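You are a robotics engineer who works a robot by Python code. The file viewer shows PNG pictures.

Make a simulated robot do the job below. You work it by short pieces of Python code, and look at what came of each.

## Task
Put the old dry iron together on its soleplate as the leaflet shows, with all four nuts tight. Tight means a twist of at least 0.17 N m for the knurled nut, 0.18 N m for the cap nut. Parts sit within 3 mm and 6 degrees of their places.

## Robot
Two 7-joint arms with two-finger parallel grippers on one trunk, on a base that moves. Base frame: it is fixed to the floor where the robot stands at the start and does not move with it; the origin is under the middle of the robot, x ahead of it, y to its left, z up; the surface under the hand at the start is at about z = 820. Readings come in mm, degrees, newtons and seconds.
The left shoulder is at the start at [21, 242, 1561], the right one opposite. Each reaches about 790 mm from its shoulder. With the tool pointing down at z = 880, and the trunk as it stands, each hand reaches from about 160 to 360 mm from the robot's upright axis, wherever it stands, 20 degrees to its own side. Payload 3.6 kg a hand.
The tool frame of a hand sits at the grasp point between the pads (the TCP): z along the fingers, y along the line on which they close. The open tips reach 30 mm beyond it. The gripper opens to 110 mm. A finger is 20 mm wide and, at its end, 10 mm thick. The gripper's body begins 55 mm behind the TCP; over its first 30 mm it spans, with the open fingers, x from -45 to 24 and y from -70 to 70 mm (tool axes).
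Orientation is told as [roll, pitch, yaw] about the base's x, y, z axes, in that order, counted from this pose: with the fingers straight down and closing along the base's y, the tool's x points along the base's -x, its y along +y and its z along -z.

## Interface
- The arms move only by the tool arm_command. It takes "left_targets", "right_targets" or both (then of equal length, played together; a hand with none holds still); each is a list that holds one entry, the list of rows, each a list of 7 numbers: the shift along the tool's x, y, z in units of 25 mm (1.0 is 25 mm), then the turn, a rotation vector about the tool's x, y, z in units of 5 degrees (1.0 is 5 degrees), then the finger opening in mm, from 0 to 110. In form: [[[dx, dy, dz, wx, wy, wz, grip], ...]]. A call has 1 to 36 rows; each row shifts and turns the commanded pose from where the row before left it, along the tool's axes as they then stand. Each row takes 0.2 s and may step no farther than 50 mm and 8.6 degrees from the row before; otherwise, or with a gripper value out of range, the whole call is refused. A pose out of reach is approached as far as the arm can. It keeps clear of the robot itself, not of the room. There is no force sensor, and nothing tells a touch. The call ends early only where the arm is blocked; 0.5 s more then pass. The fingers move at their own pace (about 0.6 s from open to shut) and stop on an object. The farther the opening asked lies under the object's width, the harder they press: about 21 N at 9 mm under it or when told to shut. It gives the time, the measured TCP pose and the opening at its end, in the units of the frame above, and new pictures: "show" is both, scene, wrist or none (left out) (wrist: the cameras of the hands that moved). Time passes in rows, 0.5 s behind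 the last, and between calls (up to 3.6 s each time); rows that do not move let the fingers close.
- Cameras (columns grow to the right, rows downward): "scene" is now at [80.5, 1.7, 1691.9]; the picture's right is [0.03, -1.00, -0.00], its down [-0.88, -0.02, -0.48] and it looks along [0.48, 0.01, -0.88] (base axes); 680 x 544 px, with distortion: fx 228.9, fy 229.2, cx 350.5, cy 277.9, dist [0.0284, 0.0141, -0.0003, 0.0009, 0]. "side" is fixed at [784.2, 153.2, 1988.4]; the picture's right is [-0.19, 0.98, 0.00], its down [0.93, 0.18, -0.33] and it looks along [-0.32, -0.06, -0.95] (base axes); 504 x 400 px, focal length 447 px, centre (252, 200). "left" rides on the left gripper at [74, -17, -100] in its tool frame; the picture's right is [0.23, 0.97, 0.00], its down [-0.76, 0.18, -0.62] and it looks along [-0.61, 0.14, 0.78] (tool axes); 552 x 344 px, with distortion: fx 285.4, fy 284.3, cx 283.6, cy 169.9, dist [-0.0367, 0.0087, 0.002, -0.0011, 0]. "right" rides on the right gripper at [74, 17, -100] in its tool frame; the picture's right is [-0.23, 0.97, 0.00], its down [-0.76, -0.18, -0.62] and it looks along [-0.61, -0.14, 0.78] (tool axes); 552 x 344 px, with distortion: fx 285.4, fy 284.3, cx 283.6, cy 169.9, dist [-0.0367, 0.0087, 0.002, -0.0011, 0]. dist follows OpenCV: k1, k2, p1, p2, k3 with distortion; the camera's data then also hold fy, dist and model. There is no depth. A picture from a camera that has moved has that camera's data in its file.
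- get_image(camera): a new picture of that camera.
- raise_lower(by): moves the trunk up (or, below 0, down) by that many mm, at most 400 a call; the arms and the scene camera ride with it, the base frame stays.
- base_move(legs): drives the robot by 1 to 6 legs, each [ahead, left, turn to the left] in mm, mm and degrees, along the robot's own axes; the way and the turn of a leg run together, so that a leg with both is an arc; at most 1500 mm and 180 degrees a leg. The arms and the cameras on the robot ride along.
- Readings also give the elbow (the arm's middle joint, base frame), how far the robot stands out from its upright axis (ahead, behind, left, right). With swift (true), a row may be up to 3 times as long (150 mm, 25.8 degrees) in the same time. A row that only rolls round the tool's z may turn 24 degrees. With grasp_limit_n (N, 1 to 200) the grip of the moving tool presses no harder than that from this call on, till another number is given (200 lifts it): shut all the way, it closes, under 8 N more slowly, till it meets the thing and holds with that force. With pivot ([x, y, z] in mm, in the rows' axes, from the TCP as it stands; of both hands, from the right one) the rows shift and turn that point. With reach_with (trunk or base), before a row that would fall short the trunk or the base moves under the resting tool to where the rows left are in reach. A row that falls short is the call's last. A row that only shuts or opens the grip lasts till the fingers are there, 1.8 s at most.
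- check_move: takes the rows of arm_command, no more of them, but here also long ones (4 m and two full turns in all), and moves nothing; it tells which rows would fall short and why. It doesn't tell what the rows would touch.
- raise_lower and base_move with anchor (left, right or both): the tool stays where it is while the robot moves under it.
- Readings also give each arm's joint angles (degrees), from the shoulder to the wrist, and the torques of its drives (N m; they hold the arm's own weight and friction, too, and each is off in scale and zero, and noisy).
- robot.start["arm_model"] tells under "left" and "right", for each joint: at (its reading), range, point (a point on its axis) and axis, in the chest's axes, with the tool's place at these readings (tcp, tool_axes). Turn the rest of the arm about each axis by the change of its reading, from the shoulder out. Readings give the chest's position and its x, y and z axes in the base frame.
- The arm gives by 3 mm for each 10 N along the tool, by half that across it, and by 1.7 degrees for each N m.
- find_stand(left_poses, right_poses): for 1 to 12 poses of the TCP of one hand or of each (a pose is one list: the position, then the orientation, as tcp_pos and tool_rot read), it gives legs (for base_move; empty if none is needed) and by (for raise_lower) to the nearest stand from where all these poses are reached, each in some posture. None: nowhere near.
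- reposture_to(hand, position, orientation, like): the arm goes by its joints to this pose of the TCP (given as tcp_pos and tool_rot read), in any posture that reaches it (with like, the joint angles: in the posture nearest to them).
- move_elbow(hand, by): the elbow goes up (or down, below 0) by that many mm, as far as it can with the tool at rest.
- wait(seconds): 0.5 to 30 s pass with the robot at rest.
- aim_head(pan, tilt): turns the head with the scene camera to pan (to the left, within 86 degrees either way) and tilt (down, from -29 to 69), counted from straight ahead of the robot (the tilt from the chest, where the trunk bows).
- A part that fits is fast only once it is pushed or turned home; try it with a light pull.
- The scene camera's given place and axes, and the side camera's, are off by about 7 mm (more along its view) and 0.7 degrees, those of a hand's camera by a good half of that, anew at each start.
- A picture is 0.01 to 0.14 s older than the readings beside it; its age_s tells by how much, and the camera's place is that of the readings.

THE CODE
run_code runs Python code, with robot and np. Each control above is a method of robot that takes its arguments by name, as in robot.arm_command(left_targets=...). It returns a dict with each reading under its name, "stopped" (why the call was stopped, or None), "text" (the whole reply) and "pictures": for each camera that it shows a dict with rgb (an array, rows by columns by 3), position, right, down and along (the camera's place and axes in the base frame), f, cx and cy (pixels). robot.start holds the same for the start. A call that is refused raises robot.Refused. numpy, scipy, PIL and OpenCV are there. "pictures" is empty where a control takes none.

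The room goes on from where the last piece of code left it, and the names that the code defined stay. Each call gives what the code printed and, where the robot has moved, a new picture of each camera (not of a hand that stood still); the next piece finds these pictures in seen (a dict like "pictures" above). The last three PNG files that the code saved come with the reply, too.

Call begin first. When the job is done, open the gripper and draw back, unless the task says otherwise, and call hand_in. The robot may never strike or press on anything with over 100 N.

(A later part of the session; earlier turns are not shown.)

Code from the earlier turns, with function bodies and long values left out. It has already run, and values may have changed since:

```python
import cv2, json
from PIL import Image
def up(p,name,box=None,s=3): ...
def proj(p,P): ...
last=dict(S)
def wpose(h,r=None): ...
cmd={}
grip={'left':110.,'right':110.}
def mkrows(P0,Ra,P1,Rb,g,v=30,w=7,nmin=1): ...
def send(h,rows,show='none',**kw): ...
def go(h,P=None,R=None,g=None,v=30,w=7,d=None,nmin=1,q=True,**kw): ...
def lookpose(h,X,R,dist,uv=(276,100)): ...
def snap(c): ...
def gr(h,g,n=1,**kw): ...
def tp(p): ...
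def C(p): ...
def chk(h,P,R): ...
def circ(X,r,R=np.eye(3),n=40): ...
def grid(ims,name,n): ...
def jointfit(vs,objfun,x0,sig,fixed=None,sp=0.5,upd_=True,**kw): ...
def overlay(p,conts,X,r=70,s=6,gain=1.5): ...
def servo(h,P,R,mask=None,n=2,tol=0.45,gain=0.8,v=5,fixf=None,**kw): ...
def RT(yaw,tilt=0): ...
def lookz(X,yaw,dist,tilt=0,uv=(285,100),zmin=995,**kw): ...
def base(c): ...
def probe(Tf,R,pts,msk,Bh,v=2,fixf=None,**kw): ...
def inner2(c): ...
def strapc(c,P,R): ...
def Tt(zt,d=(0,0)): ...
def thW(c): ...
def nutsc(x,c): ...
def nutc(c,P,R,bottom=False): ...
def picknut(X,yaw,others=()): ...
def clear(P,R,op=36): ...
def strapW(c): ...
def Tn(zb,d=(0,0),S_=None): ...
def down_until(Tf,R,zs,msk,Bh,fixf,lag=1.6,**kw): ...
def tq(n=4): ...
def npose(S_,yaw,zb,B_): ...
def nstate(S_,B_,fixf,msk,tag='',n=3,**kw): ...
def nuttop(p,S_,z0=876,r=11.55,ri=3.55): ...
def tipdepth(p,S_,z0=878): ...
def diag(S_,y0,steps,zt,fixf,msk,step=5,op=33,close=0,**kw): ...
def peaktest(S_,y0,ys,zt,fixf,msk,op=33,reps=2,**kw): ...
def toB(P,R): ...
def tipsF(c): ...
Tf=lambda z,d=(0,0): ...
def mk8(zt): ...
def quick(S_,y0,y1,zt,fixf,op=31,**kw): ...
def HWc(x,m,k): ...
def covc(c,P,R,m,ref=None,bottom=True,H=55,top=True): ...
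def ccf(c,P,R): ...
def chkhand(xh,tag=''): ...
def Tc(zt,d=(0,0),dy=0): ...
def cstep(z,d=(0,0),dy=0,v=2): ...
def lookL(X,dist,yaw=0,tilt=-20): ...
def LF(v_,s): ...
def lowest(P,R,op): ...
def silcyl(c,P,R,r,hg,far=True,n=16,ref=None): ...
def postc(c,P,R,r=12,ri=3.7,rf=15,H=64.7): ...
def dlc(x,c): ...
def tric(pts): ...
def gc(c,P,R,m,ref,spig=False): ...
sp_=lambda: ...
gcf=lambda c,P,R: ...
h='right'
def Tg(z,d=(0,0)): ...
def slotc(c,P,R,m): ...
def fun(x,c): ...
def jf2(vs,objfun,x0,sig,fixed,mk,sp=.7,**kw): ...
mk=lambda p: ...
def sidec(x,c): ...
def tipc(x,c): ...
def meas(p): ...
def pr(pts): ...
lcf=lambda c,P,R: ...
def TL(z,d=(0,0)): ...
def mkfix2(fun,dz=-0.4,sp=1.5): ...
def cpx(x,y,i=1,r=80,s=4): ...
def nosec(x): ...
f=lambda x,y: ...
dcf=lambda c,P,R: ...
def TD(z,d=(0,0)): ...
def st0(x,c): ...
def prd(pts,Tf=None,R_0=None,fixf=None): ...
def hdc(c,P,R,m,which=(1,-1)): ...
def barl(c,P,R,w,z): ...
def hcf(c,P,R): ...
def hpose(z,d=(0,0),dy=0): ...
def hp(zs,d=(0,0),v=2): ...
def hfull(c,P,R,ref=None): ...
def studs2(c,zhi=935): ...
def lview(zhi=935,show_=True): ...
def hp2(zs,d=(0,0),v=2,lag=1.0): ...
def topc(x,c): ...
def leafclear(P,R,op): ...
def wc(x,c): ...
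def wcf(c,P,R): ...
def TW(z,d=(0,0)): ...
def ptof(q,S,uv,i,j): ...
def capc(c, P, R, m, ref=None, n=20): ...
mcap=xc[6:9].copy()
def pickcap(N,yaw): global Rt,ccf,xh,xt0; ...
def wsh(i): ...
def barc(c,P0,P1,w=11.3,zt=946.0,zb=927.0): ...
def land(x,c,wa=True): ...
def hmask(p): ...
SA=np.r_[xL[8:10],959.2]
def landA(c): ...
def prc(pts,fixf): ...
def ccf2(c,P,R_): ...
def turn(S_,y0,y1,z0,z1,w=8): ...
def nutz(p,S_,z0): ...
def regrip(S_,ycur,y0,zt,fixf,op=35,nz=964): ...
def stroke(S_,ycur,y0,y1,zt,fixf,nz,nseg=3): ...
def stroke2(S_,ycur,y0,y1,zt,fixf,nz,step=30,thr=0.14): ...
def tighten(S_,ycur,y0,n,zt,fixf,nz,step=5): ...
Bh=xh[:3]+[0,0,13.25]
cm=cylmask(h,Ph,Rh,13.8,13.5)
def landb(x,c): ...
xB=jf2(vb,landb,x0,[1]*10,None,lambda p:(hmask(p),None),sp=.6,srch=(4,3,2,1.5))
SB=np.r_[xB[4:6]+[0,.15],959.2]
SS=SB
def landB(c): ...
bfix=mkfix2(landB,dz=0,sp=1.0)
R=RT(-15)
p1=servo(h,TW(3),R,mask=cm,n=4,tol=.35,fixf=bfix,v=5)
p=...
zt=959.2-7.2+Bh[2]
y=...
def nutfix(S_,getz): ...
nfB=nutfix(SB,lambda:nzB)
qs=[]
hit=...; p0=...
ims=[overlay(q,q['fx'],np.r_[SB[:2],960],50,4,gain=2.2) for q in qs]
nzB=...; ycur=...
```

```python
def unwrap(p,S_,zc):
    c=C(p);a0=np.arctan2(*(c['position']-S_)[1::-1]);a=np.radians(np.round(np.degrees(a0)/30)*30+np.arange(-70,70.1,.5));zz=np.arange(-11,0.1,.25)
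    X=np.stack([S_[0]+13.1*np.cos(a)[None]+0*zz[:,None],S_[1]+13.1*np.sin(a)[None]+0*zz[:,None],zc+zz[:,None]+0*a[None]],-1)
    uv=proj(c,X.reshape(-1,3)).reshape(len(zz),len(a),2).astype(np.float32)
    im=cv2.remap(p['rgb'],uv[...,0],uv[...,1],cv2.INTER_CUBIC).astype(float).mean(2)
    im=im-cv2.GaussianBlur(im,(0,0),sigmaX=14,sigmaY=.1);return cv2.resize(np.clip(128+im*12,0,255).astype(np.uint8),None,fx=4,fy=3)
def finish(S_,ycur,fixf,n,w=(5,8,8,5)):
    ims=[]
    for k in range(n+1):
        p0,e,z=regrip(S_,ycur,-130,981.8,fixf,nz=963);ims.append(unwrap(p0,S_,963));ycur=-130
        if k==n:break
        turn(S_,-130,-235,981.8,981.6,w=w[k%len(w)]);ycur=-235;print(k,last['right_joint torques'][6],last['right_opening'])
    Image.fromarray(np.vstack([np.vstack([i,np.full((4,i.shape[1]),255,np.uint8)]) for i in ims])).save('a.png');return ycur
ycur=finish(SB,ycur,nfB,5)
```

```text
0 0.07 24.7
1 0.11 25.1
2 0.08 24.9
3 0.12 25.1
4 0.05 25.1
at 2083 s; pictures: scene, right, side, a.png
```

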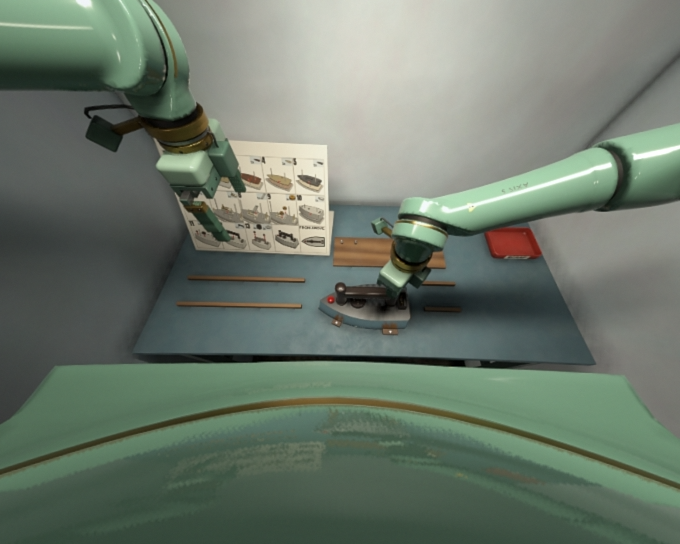

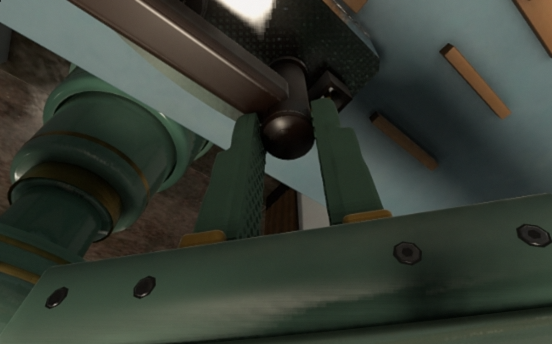

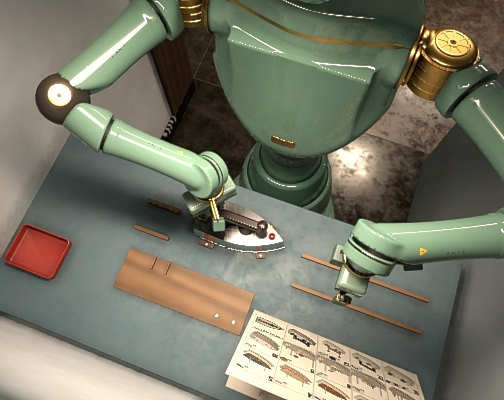

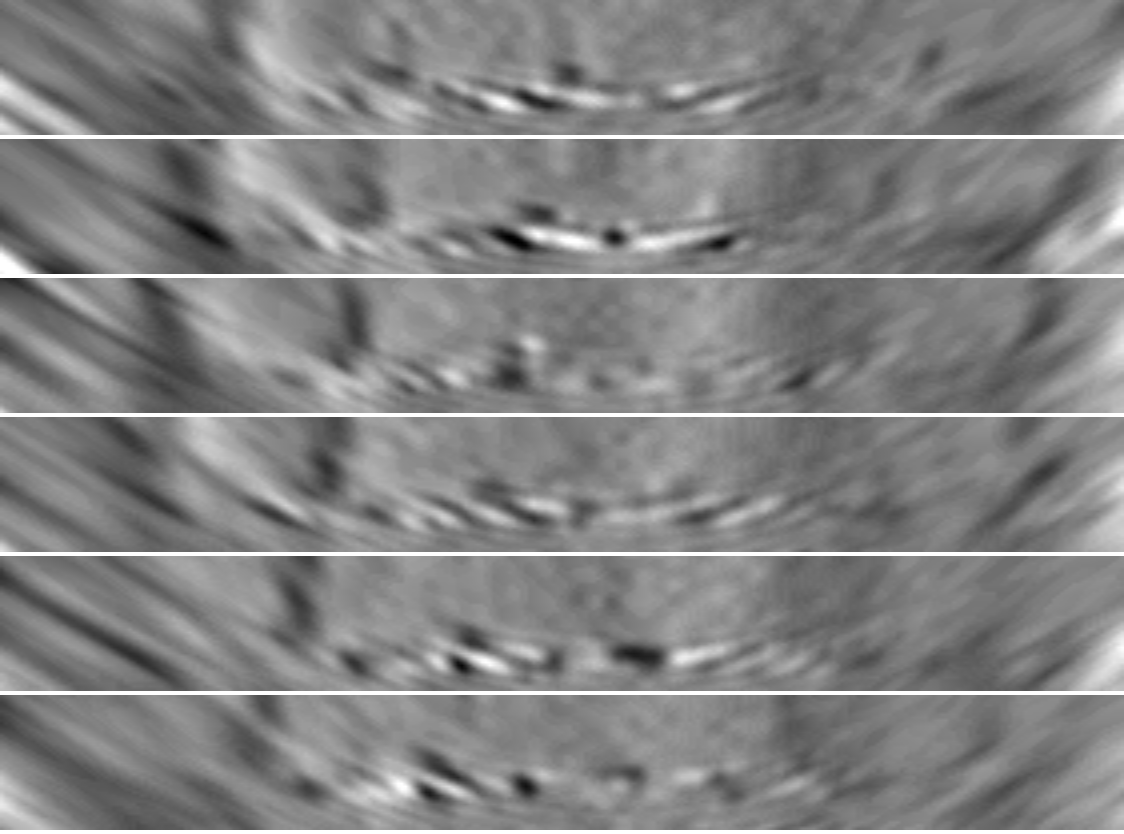

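```python
import time;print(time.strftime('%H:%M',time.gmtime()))
ycur=finish(SB,ycur,nfB,4,w=(1.5,3,8,1.5))
ps,_,ycur=tighten(SB,ycur,-130,18,981.8,nfB,963)
```

```text
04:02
Traceback (most recent call last):
  File "code265", line 10, in finish
    p0,e,z=regrip(S_,ycur,-130,981.8,fixf,nz=963);ims.append(unwrap(p0,S_,963));ycur=-130
           ~~~~~~^^^^^^^^^^^^^^^^^^^^^^^^^^^^^^^^
  File "code256", line 12, in regrip
    grip[h]=float(op);send(h,[[0,0,0,0,0,0,float(op)]]);turn(S_,ycur,y0,zt,zt)
                                                        ~~~~^^^^^^^^^^^^^^^^^^
  File "code256", line 5, in turn
    send(h,rows);cmd[h]=(P0,R0)
    ~~~~^^^^^^^^
  File "code8", line 35, in send
    return r
           ^
UnboundLocalError: cannot access local variable 'r' where it is not associated with a value
at 2084 s; pictures: scene, right, side
```

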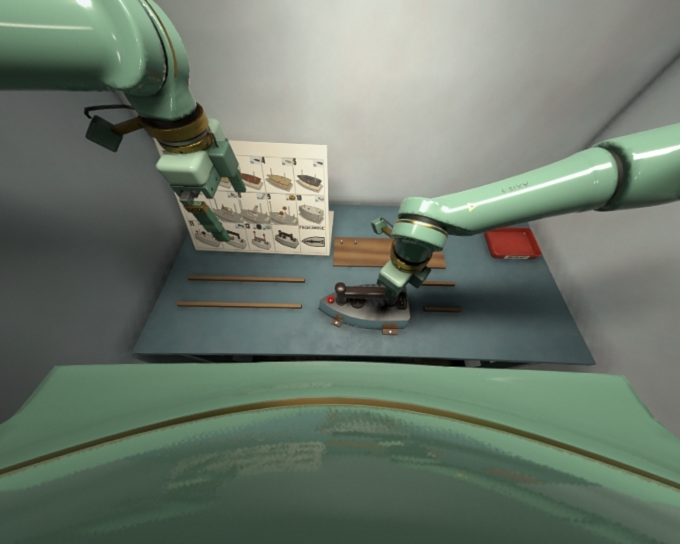

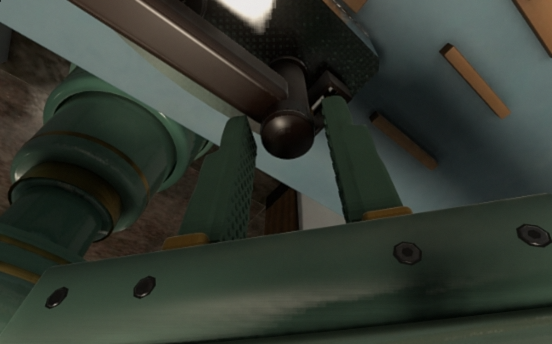

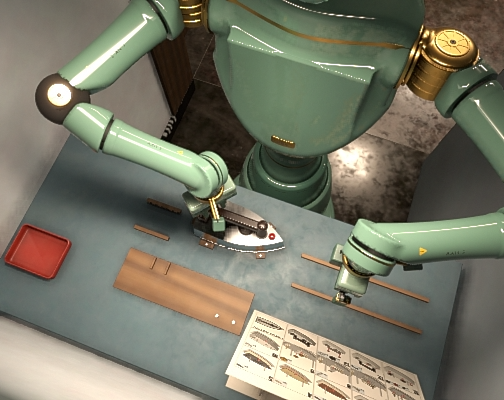

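```python
def turn(S_,y0,y1,z0,z1,w=8):
    n=max(1,int(np.ceil(abs(y1-y0)/150)));rows=[];P0,R0=cmd[h]
    for i in range(1,n+1):
        P=np.r_[S_[:2],z0+(z1-z0)*i/n];R_=RT(y0+(y1-y0)*i/n);rows+=mkrows(P0,R0,P,R_,grip[h],30,w,1);P0,R0=P,R_
    send(h,rows);cmd[h]=(P0,R0)
ycur=finish(SB,ycur,nfB,4,w=(1.5,3,8,1.5))
ps,_,ycur=tighten(SB,ycur,-130,18,981.8,nfB,963)
```

```text
0 0.16 25.1
1 0.17 25.0
2 0.15 24.8
3 0.06 24.7
e [ 0.2  0.6 -0.3] above seat 0.07 
 op [25.2, 25.2, 25.2, 25.1, 25.0, 25.0, 25.1, 24.8, 24.8, 24.7, 25.2, 24.8, 24.8, 25.6, 25.2, 25.4, 25.0, 24.8, 24.8] 
 t7 [-0.05, 0.2, 0.09, 0.11, 0.1, 0.21, 0.24, 0.2, 0.13, 0.11, 0.02, 0.14, 0.12, 0.17, 0.05, 0.13, 0.05, 0.14, 0.02] mean 0.119 
 lag [0.4, 0.4, 0.1, 0.2, 0.6, 0.4, 0.6, 0.4, 0.0, -0.0, 0.1, 0.1, 0.4, 0.4, 0.1, 0.2, 0.2, 0.4] t5 -0.14
at 2160 s; pictures: scene, right, side, a.png
```

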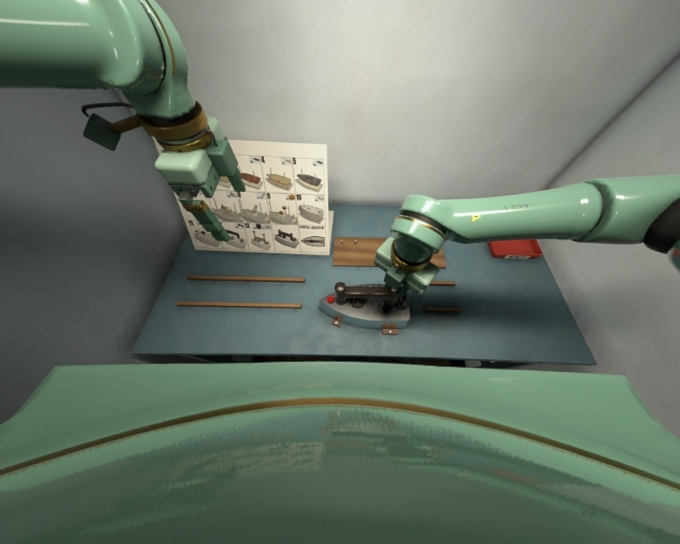

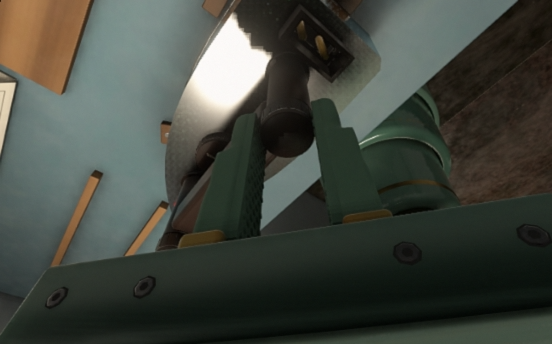

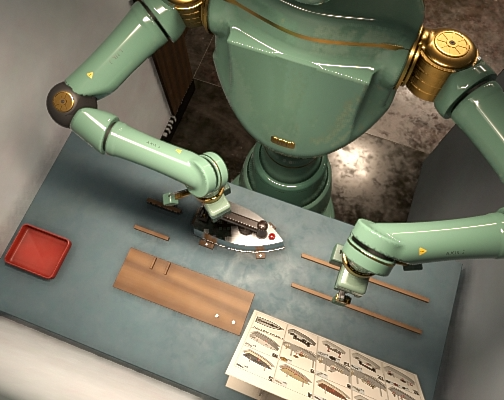

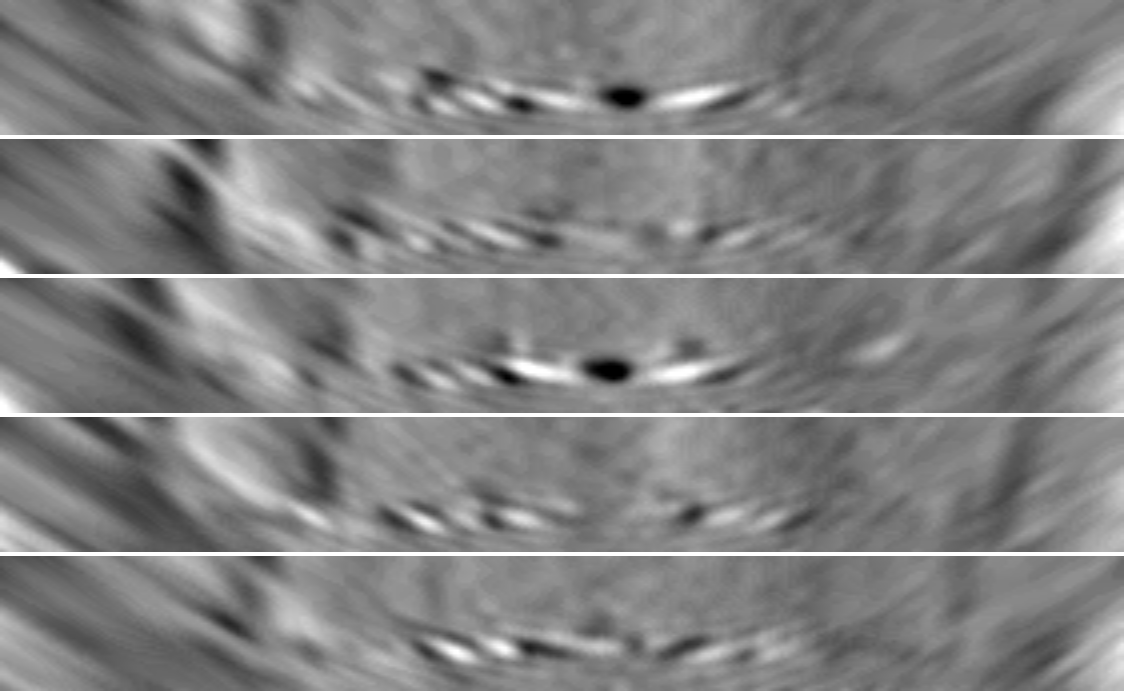

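```python
gr(h,38);go(h,d=(0,0,40),v=10,q=False)
go(h,np.r_[SA[:2],1022],RT(-130),v=25,q=False);go(h,np.r_[SA[:2],981.8],v=10,q=False);ycur=-130
nfA=nutfix(SA,lambda:963.0)
ycur=finish(SA,ycur,nfA,4,w=(5,2,8,2))
ps,_,ycur=tighten(SA,ycur,-130,18,981.8,nfA,963)
```

```text
opening 37.5
0 0.18 24.8
1 -0.02 24.7
2 -0.2 24.7
3 0.15 25.1
e [ 0.1 -0.1  0.4] above seat 0.03 
 op [24.9, 25.1, 25.3, 25.3, 25.3, 24.9, 24.8, 24.9, 25.2, 25.3, 24.9, 24.8, 24.9, 24.9, 25.1, 25.2, 25.2, 25.2, 25.1] 
 t7 [-0.06, 0.23, 0.1, 0.11, 0.13, 0.06, 0.15, 0.17, 0.2, 0.07, 0.06, 0.13, 0.1, 0.13, 0.16, 0.14, 0.14, 0.1, 0.06] mean 0.118 
 lag [-0.1, 0.3, 0.2, -0.0, -0.1, 0.2, 0.0, 0.3, 0.3, -0.1, 0.0, 0.2, 0.2, 0.1, -0.1, 0.1, 0.0, 0.2] t5 0.15
at 2232 s; pictures: scene, right, side, a.png
```

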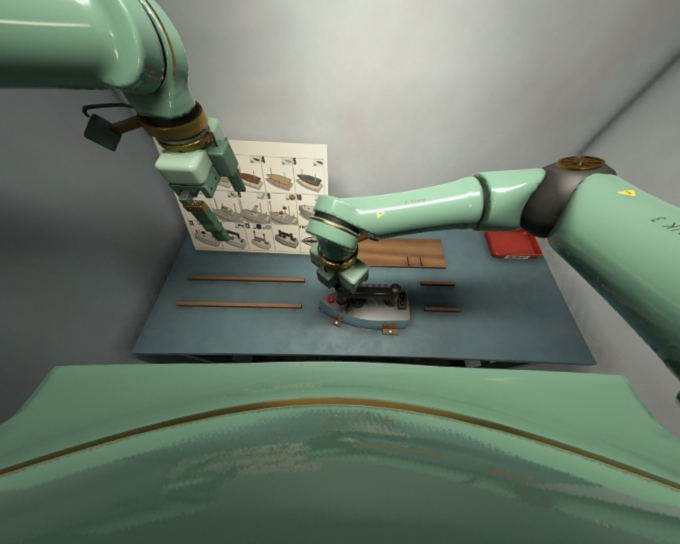

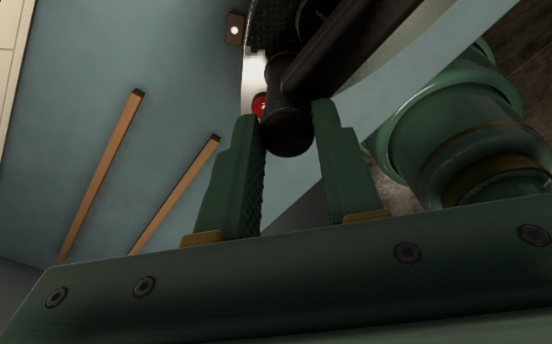

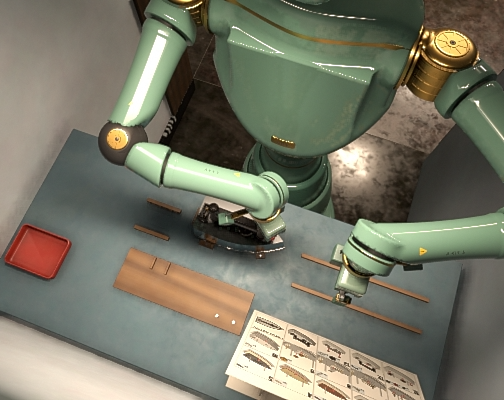

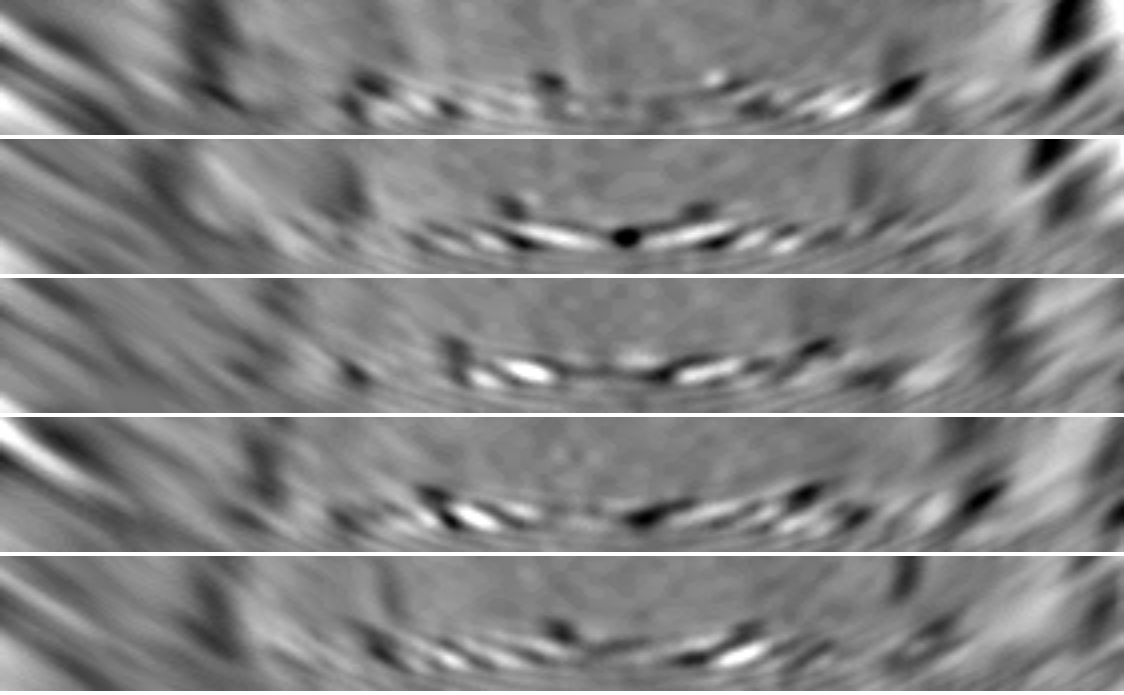

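```python
gr(h,40);go(h,d=(0,0,45),v=10,q=False);go(h,[520,150,1050],RT(-190),g=110,v=25,q=False)
XM=np.array([465.,140,900]);vf=[]
for yaw,tl,dist,X in((-180,-30,300,XM),(-180,0,290,XM),(-255,-25,300,XM+[0,-30,0]),(-110,-20,290,XM+[0,40,0])):
    R=RT(yaw,tl);P=lookpose(h,X,R,dist,(285,95));t=chk(h,P,R)['text'];print(P,leafclear(P,R,110),t[:100])
    if 'every' in t and leafclear(P,R,110)>30:
        if yaw==-110:go(h,[500,130,1070],RT(-180),q=False)
        vf.append(lookz(X,yaw,dist,tilt=tl,uv=(285,95),zmin=1005))
ims=[cv2.resize((255*(q['rgb'][:230,60:510]/255.)**(1/1.6)).astype(np.uint8)[::-1,::-1],None,fx=2.2,fy=2.2,interpolation=cv2.INTER_CUBIC) for q in vf];grid(ims,'a.png',2)
def finc(x,c):
    return [(circ(x[0:3],12.3,n=30)[:-1],None),(circ(x[3:6],12.3,n=30)[:-1],None)]
xf=jointfit(vf,finc,np.r_[SA[:2],963,SB[:2],963],[1.5]*6,sp=.5)
```

```text
opening 39.9
[ 590.18  130.92 1029.48] 100.1 every row is in reach
[ 504.74  131.79 1065.57] 196.7 every row is in reach
[ 485.59   -1.9  1039.9 ] 200.9 every row is in reach
[ 504.85  265.5  1041.99] 151.3 right hand would fall short: row 18, 19 (row 18: the arm would meet the other arm; short by 10.0 mm 
jointfit [466.24, 195.45, 963.4, 464.97, 68.99, 963.57] views [0.1, 0.3, 0.3, 0.1, -0.4, -0.4, -0.6, 0.0, -0.1]
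at 2241 s; pictures: scene, right, side, a.png
```

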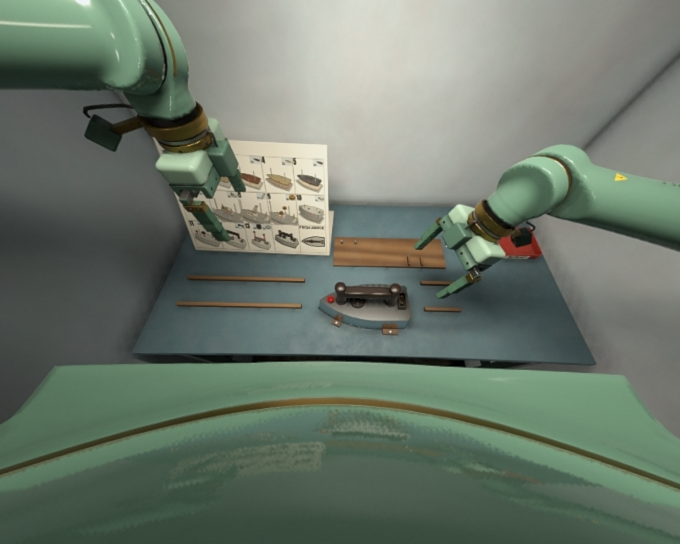

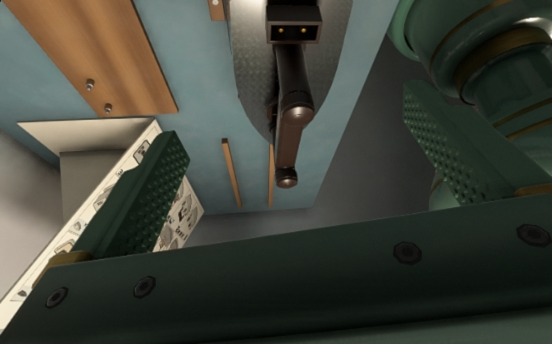

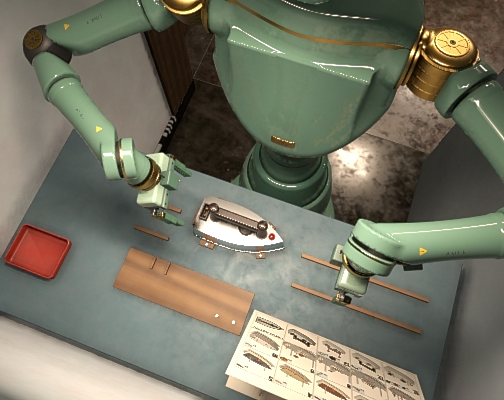

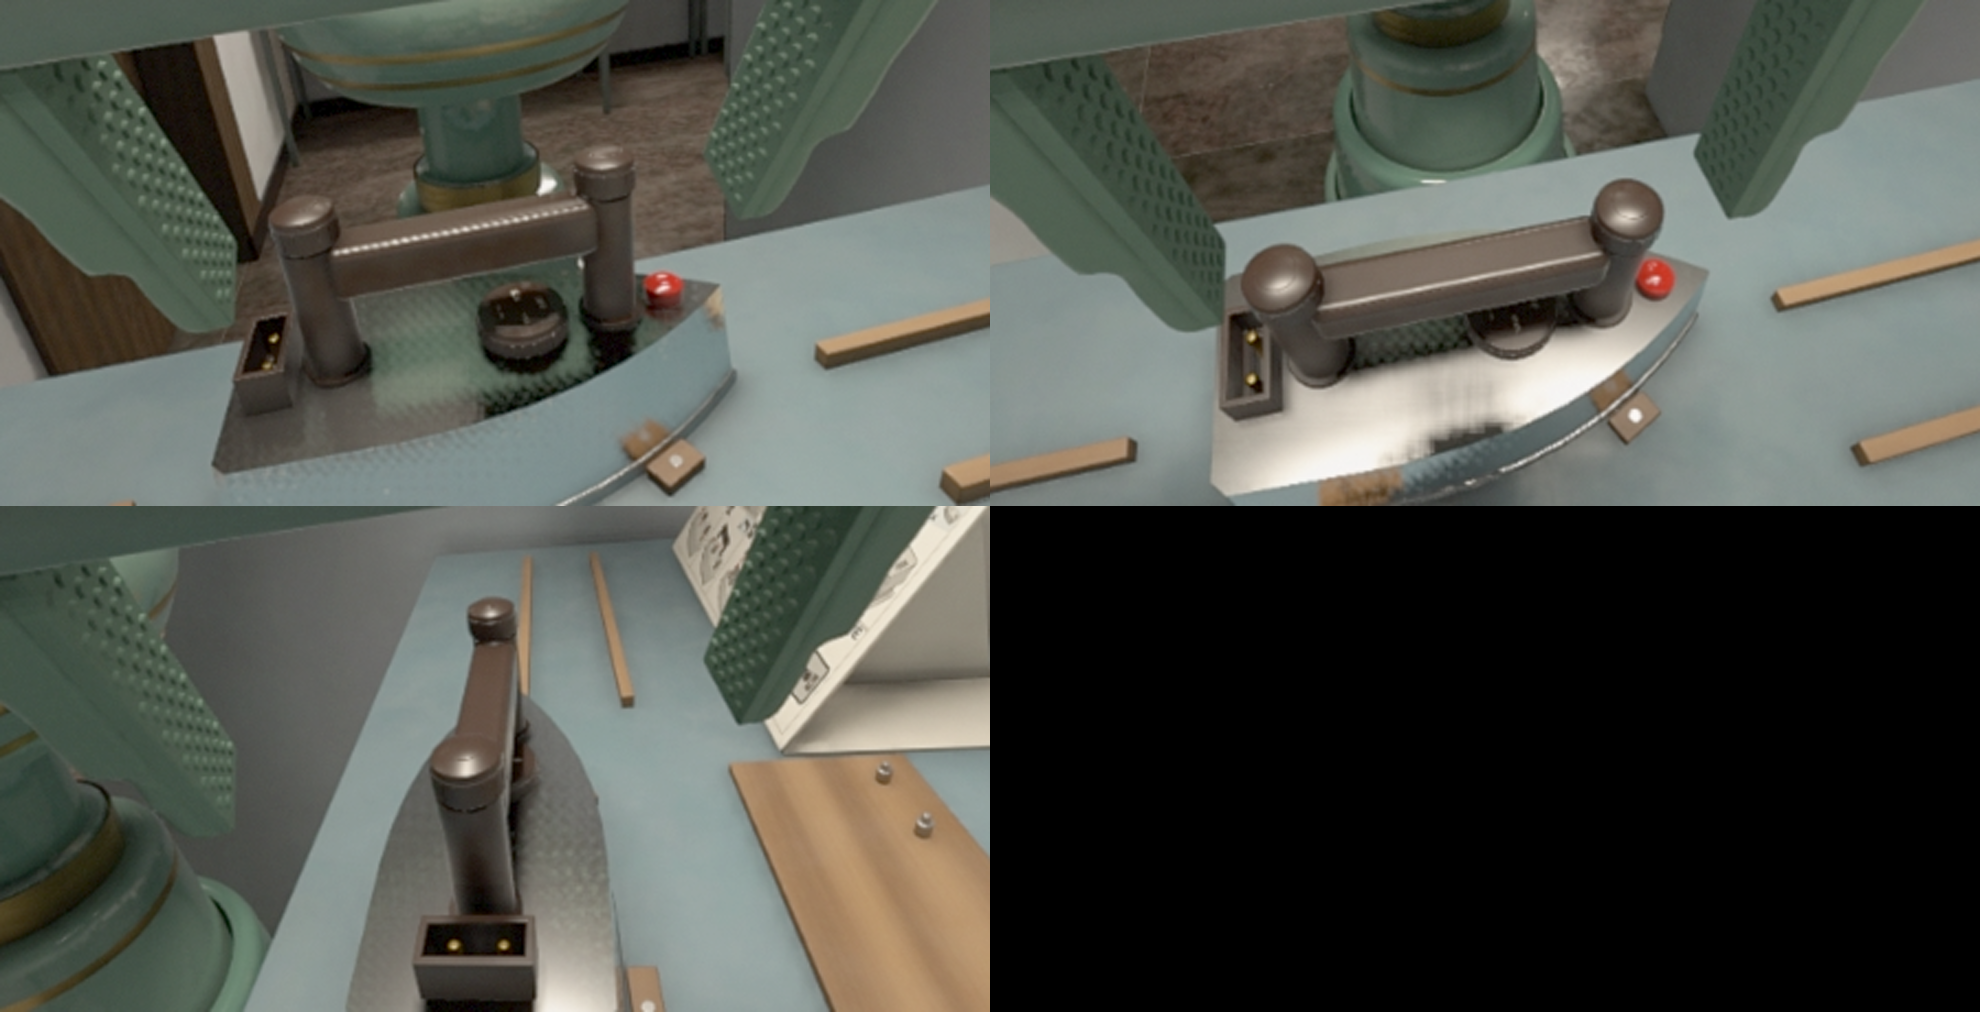

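```python
go(h,[530,-60,1100],RT(-170),v=25,q=False);go(h,[540,-100,1130],RT(-90),v=25)
pl=snap('left');im=pl['rgb'][0:200,310:480];im=np.rot90(im,-1)
up(np.ascontiguousarray(im),'a.png',None,6)
sc=snap('scene');up(sc['rgb'][130:370,130:600],'b.png',None,4)
print(last['left_opening'],last['right_opening'])
```

```text
right [ 536.27 -100.65 1128.5 ] [  0.3   0.6 -90.2] op 109.6 err [-3.73 -0.65 -1.5 ] [ 0.6 -0.3 -0.2] elb [ 346.32 -323.5  1339.9 ] q [ 106   60 -104  116 -117  102  -66]
110.0 109.6
at 2247 s; pictures: scene, right, side, a.png, b.png
```

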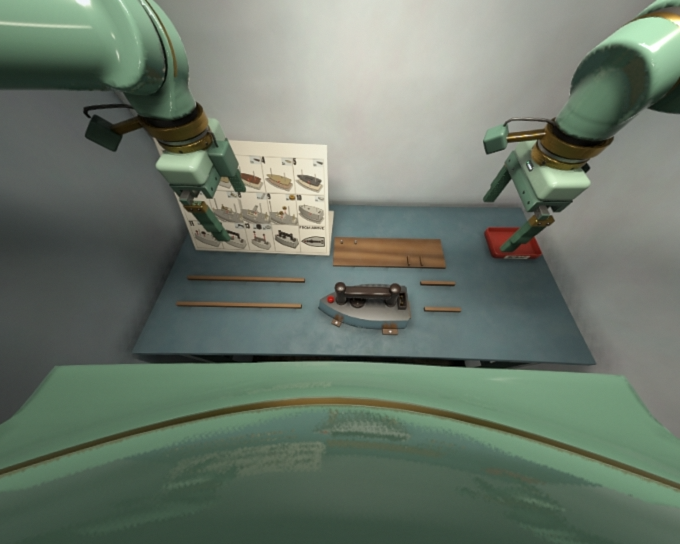

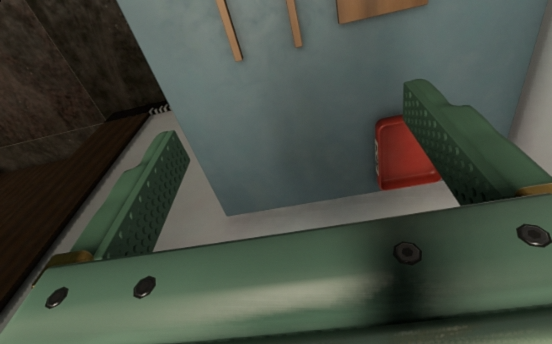

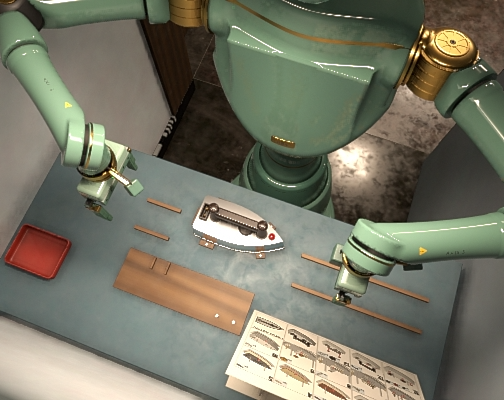

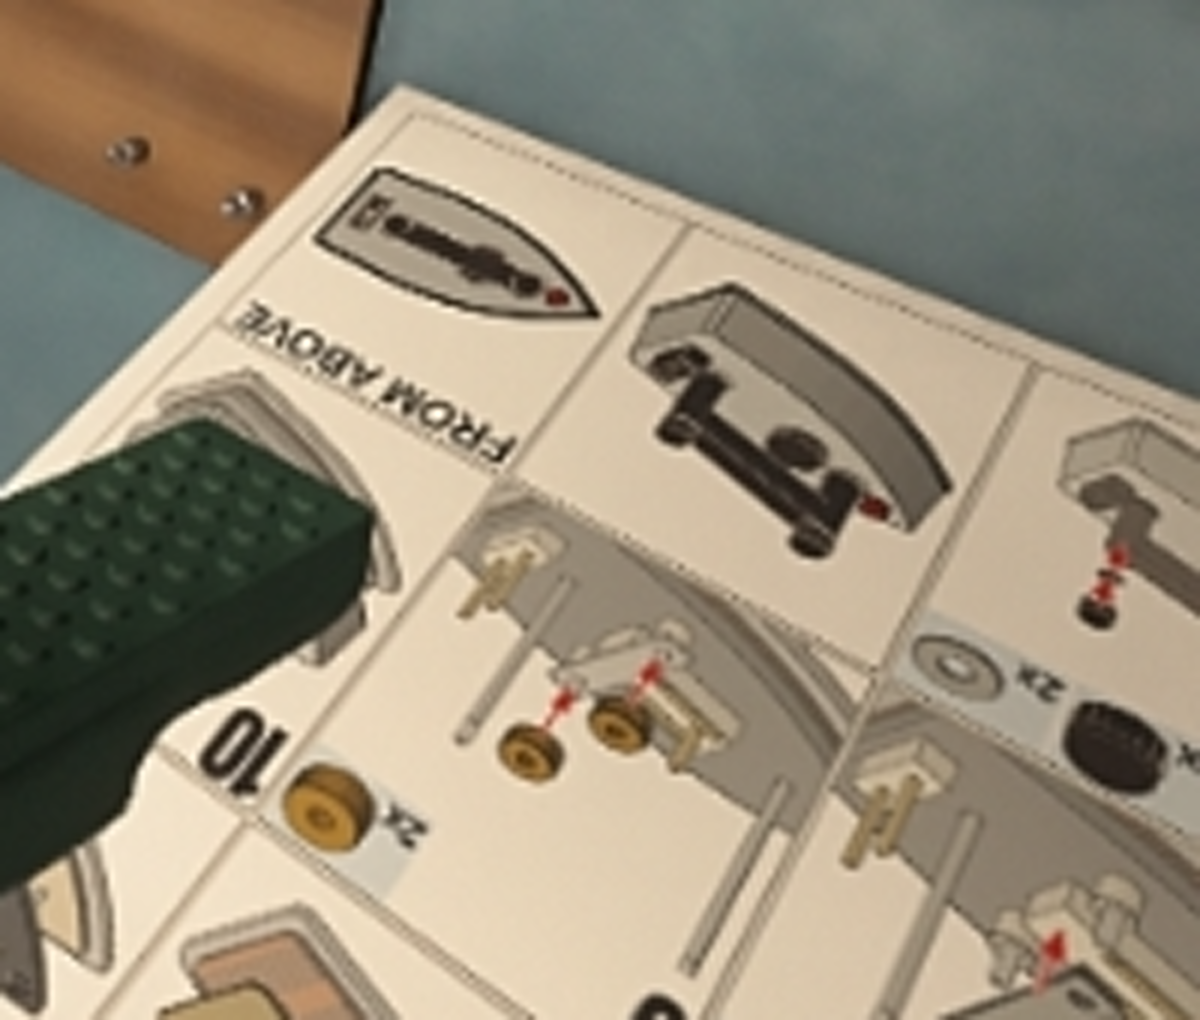

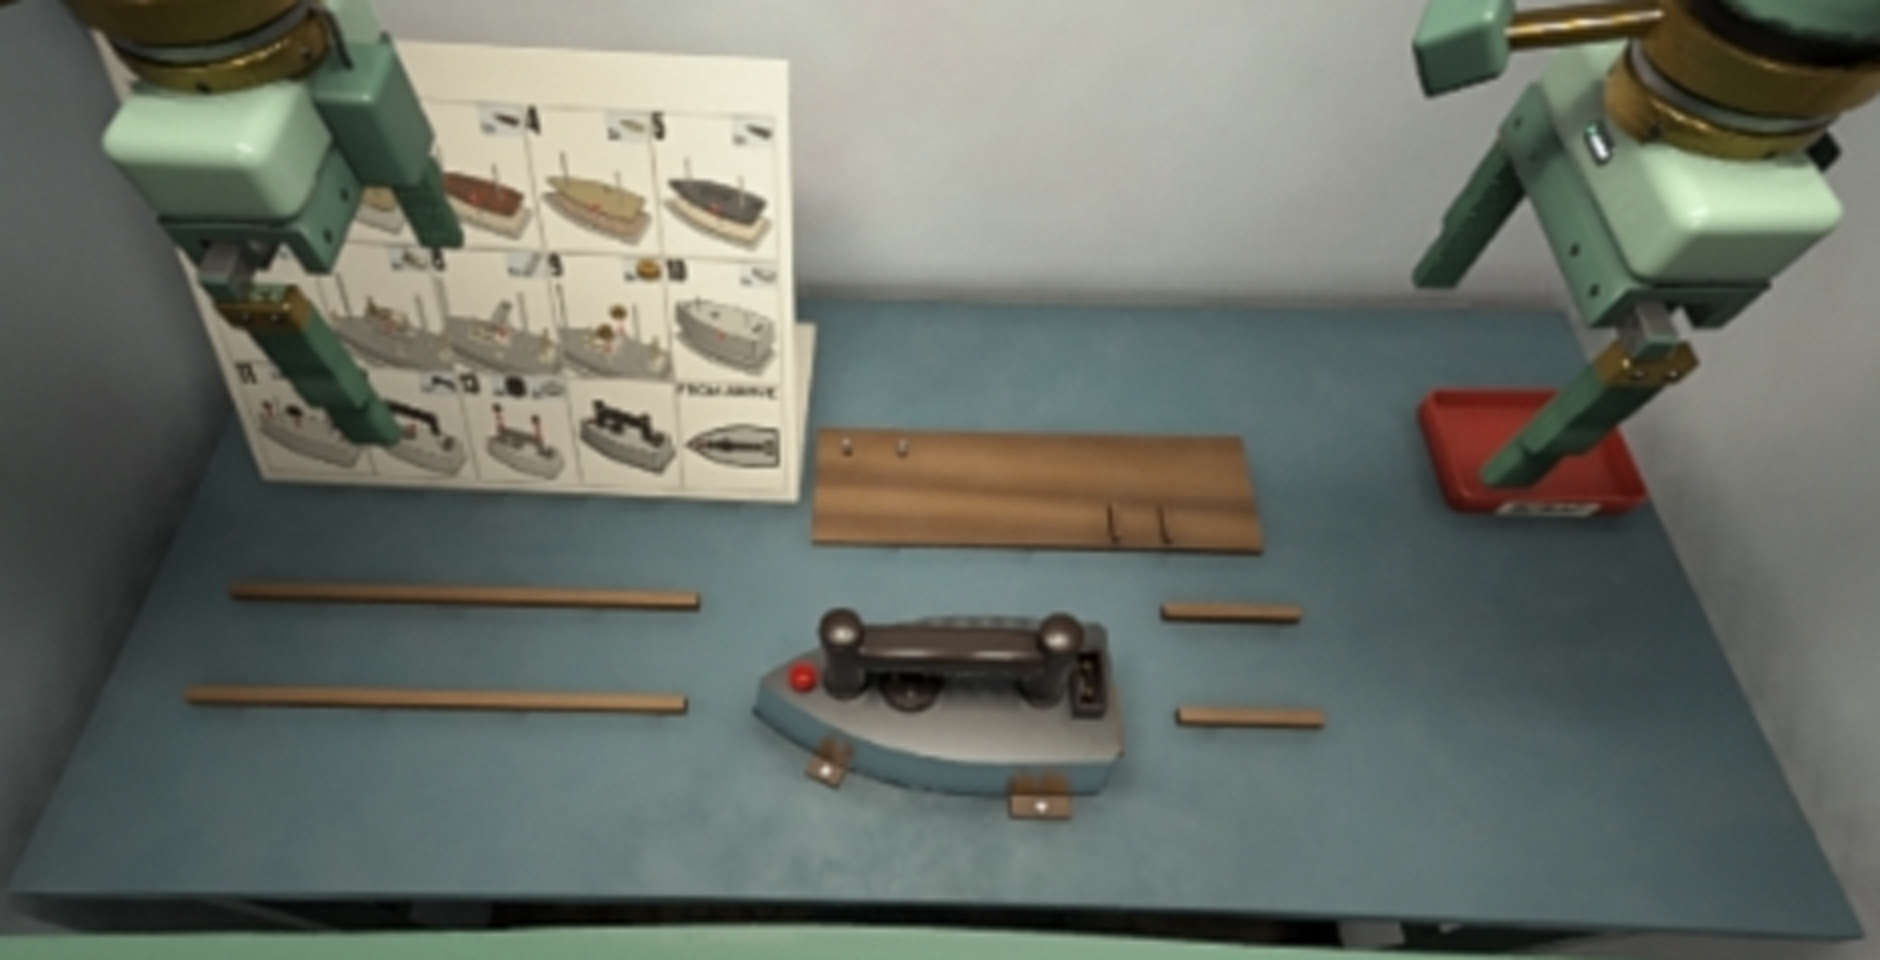

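Request:
hand_in()

```text
Handed in.
```

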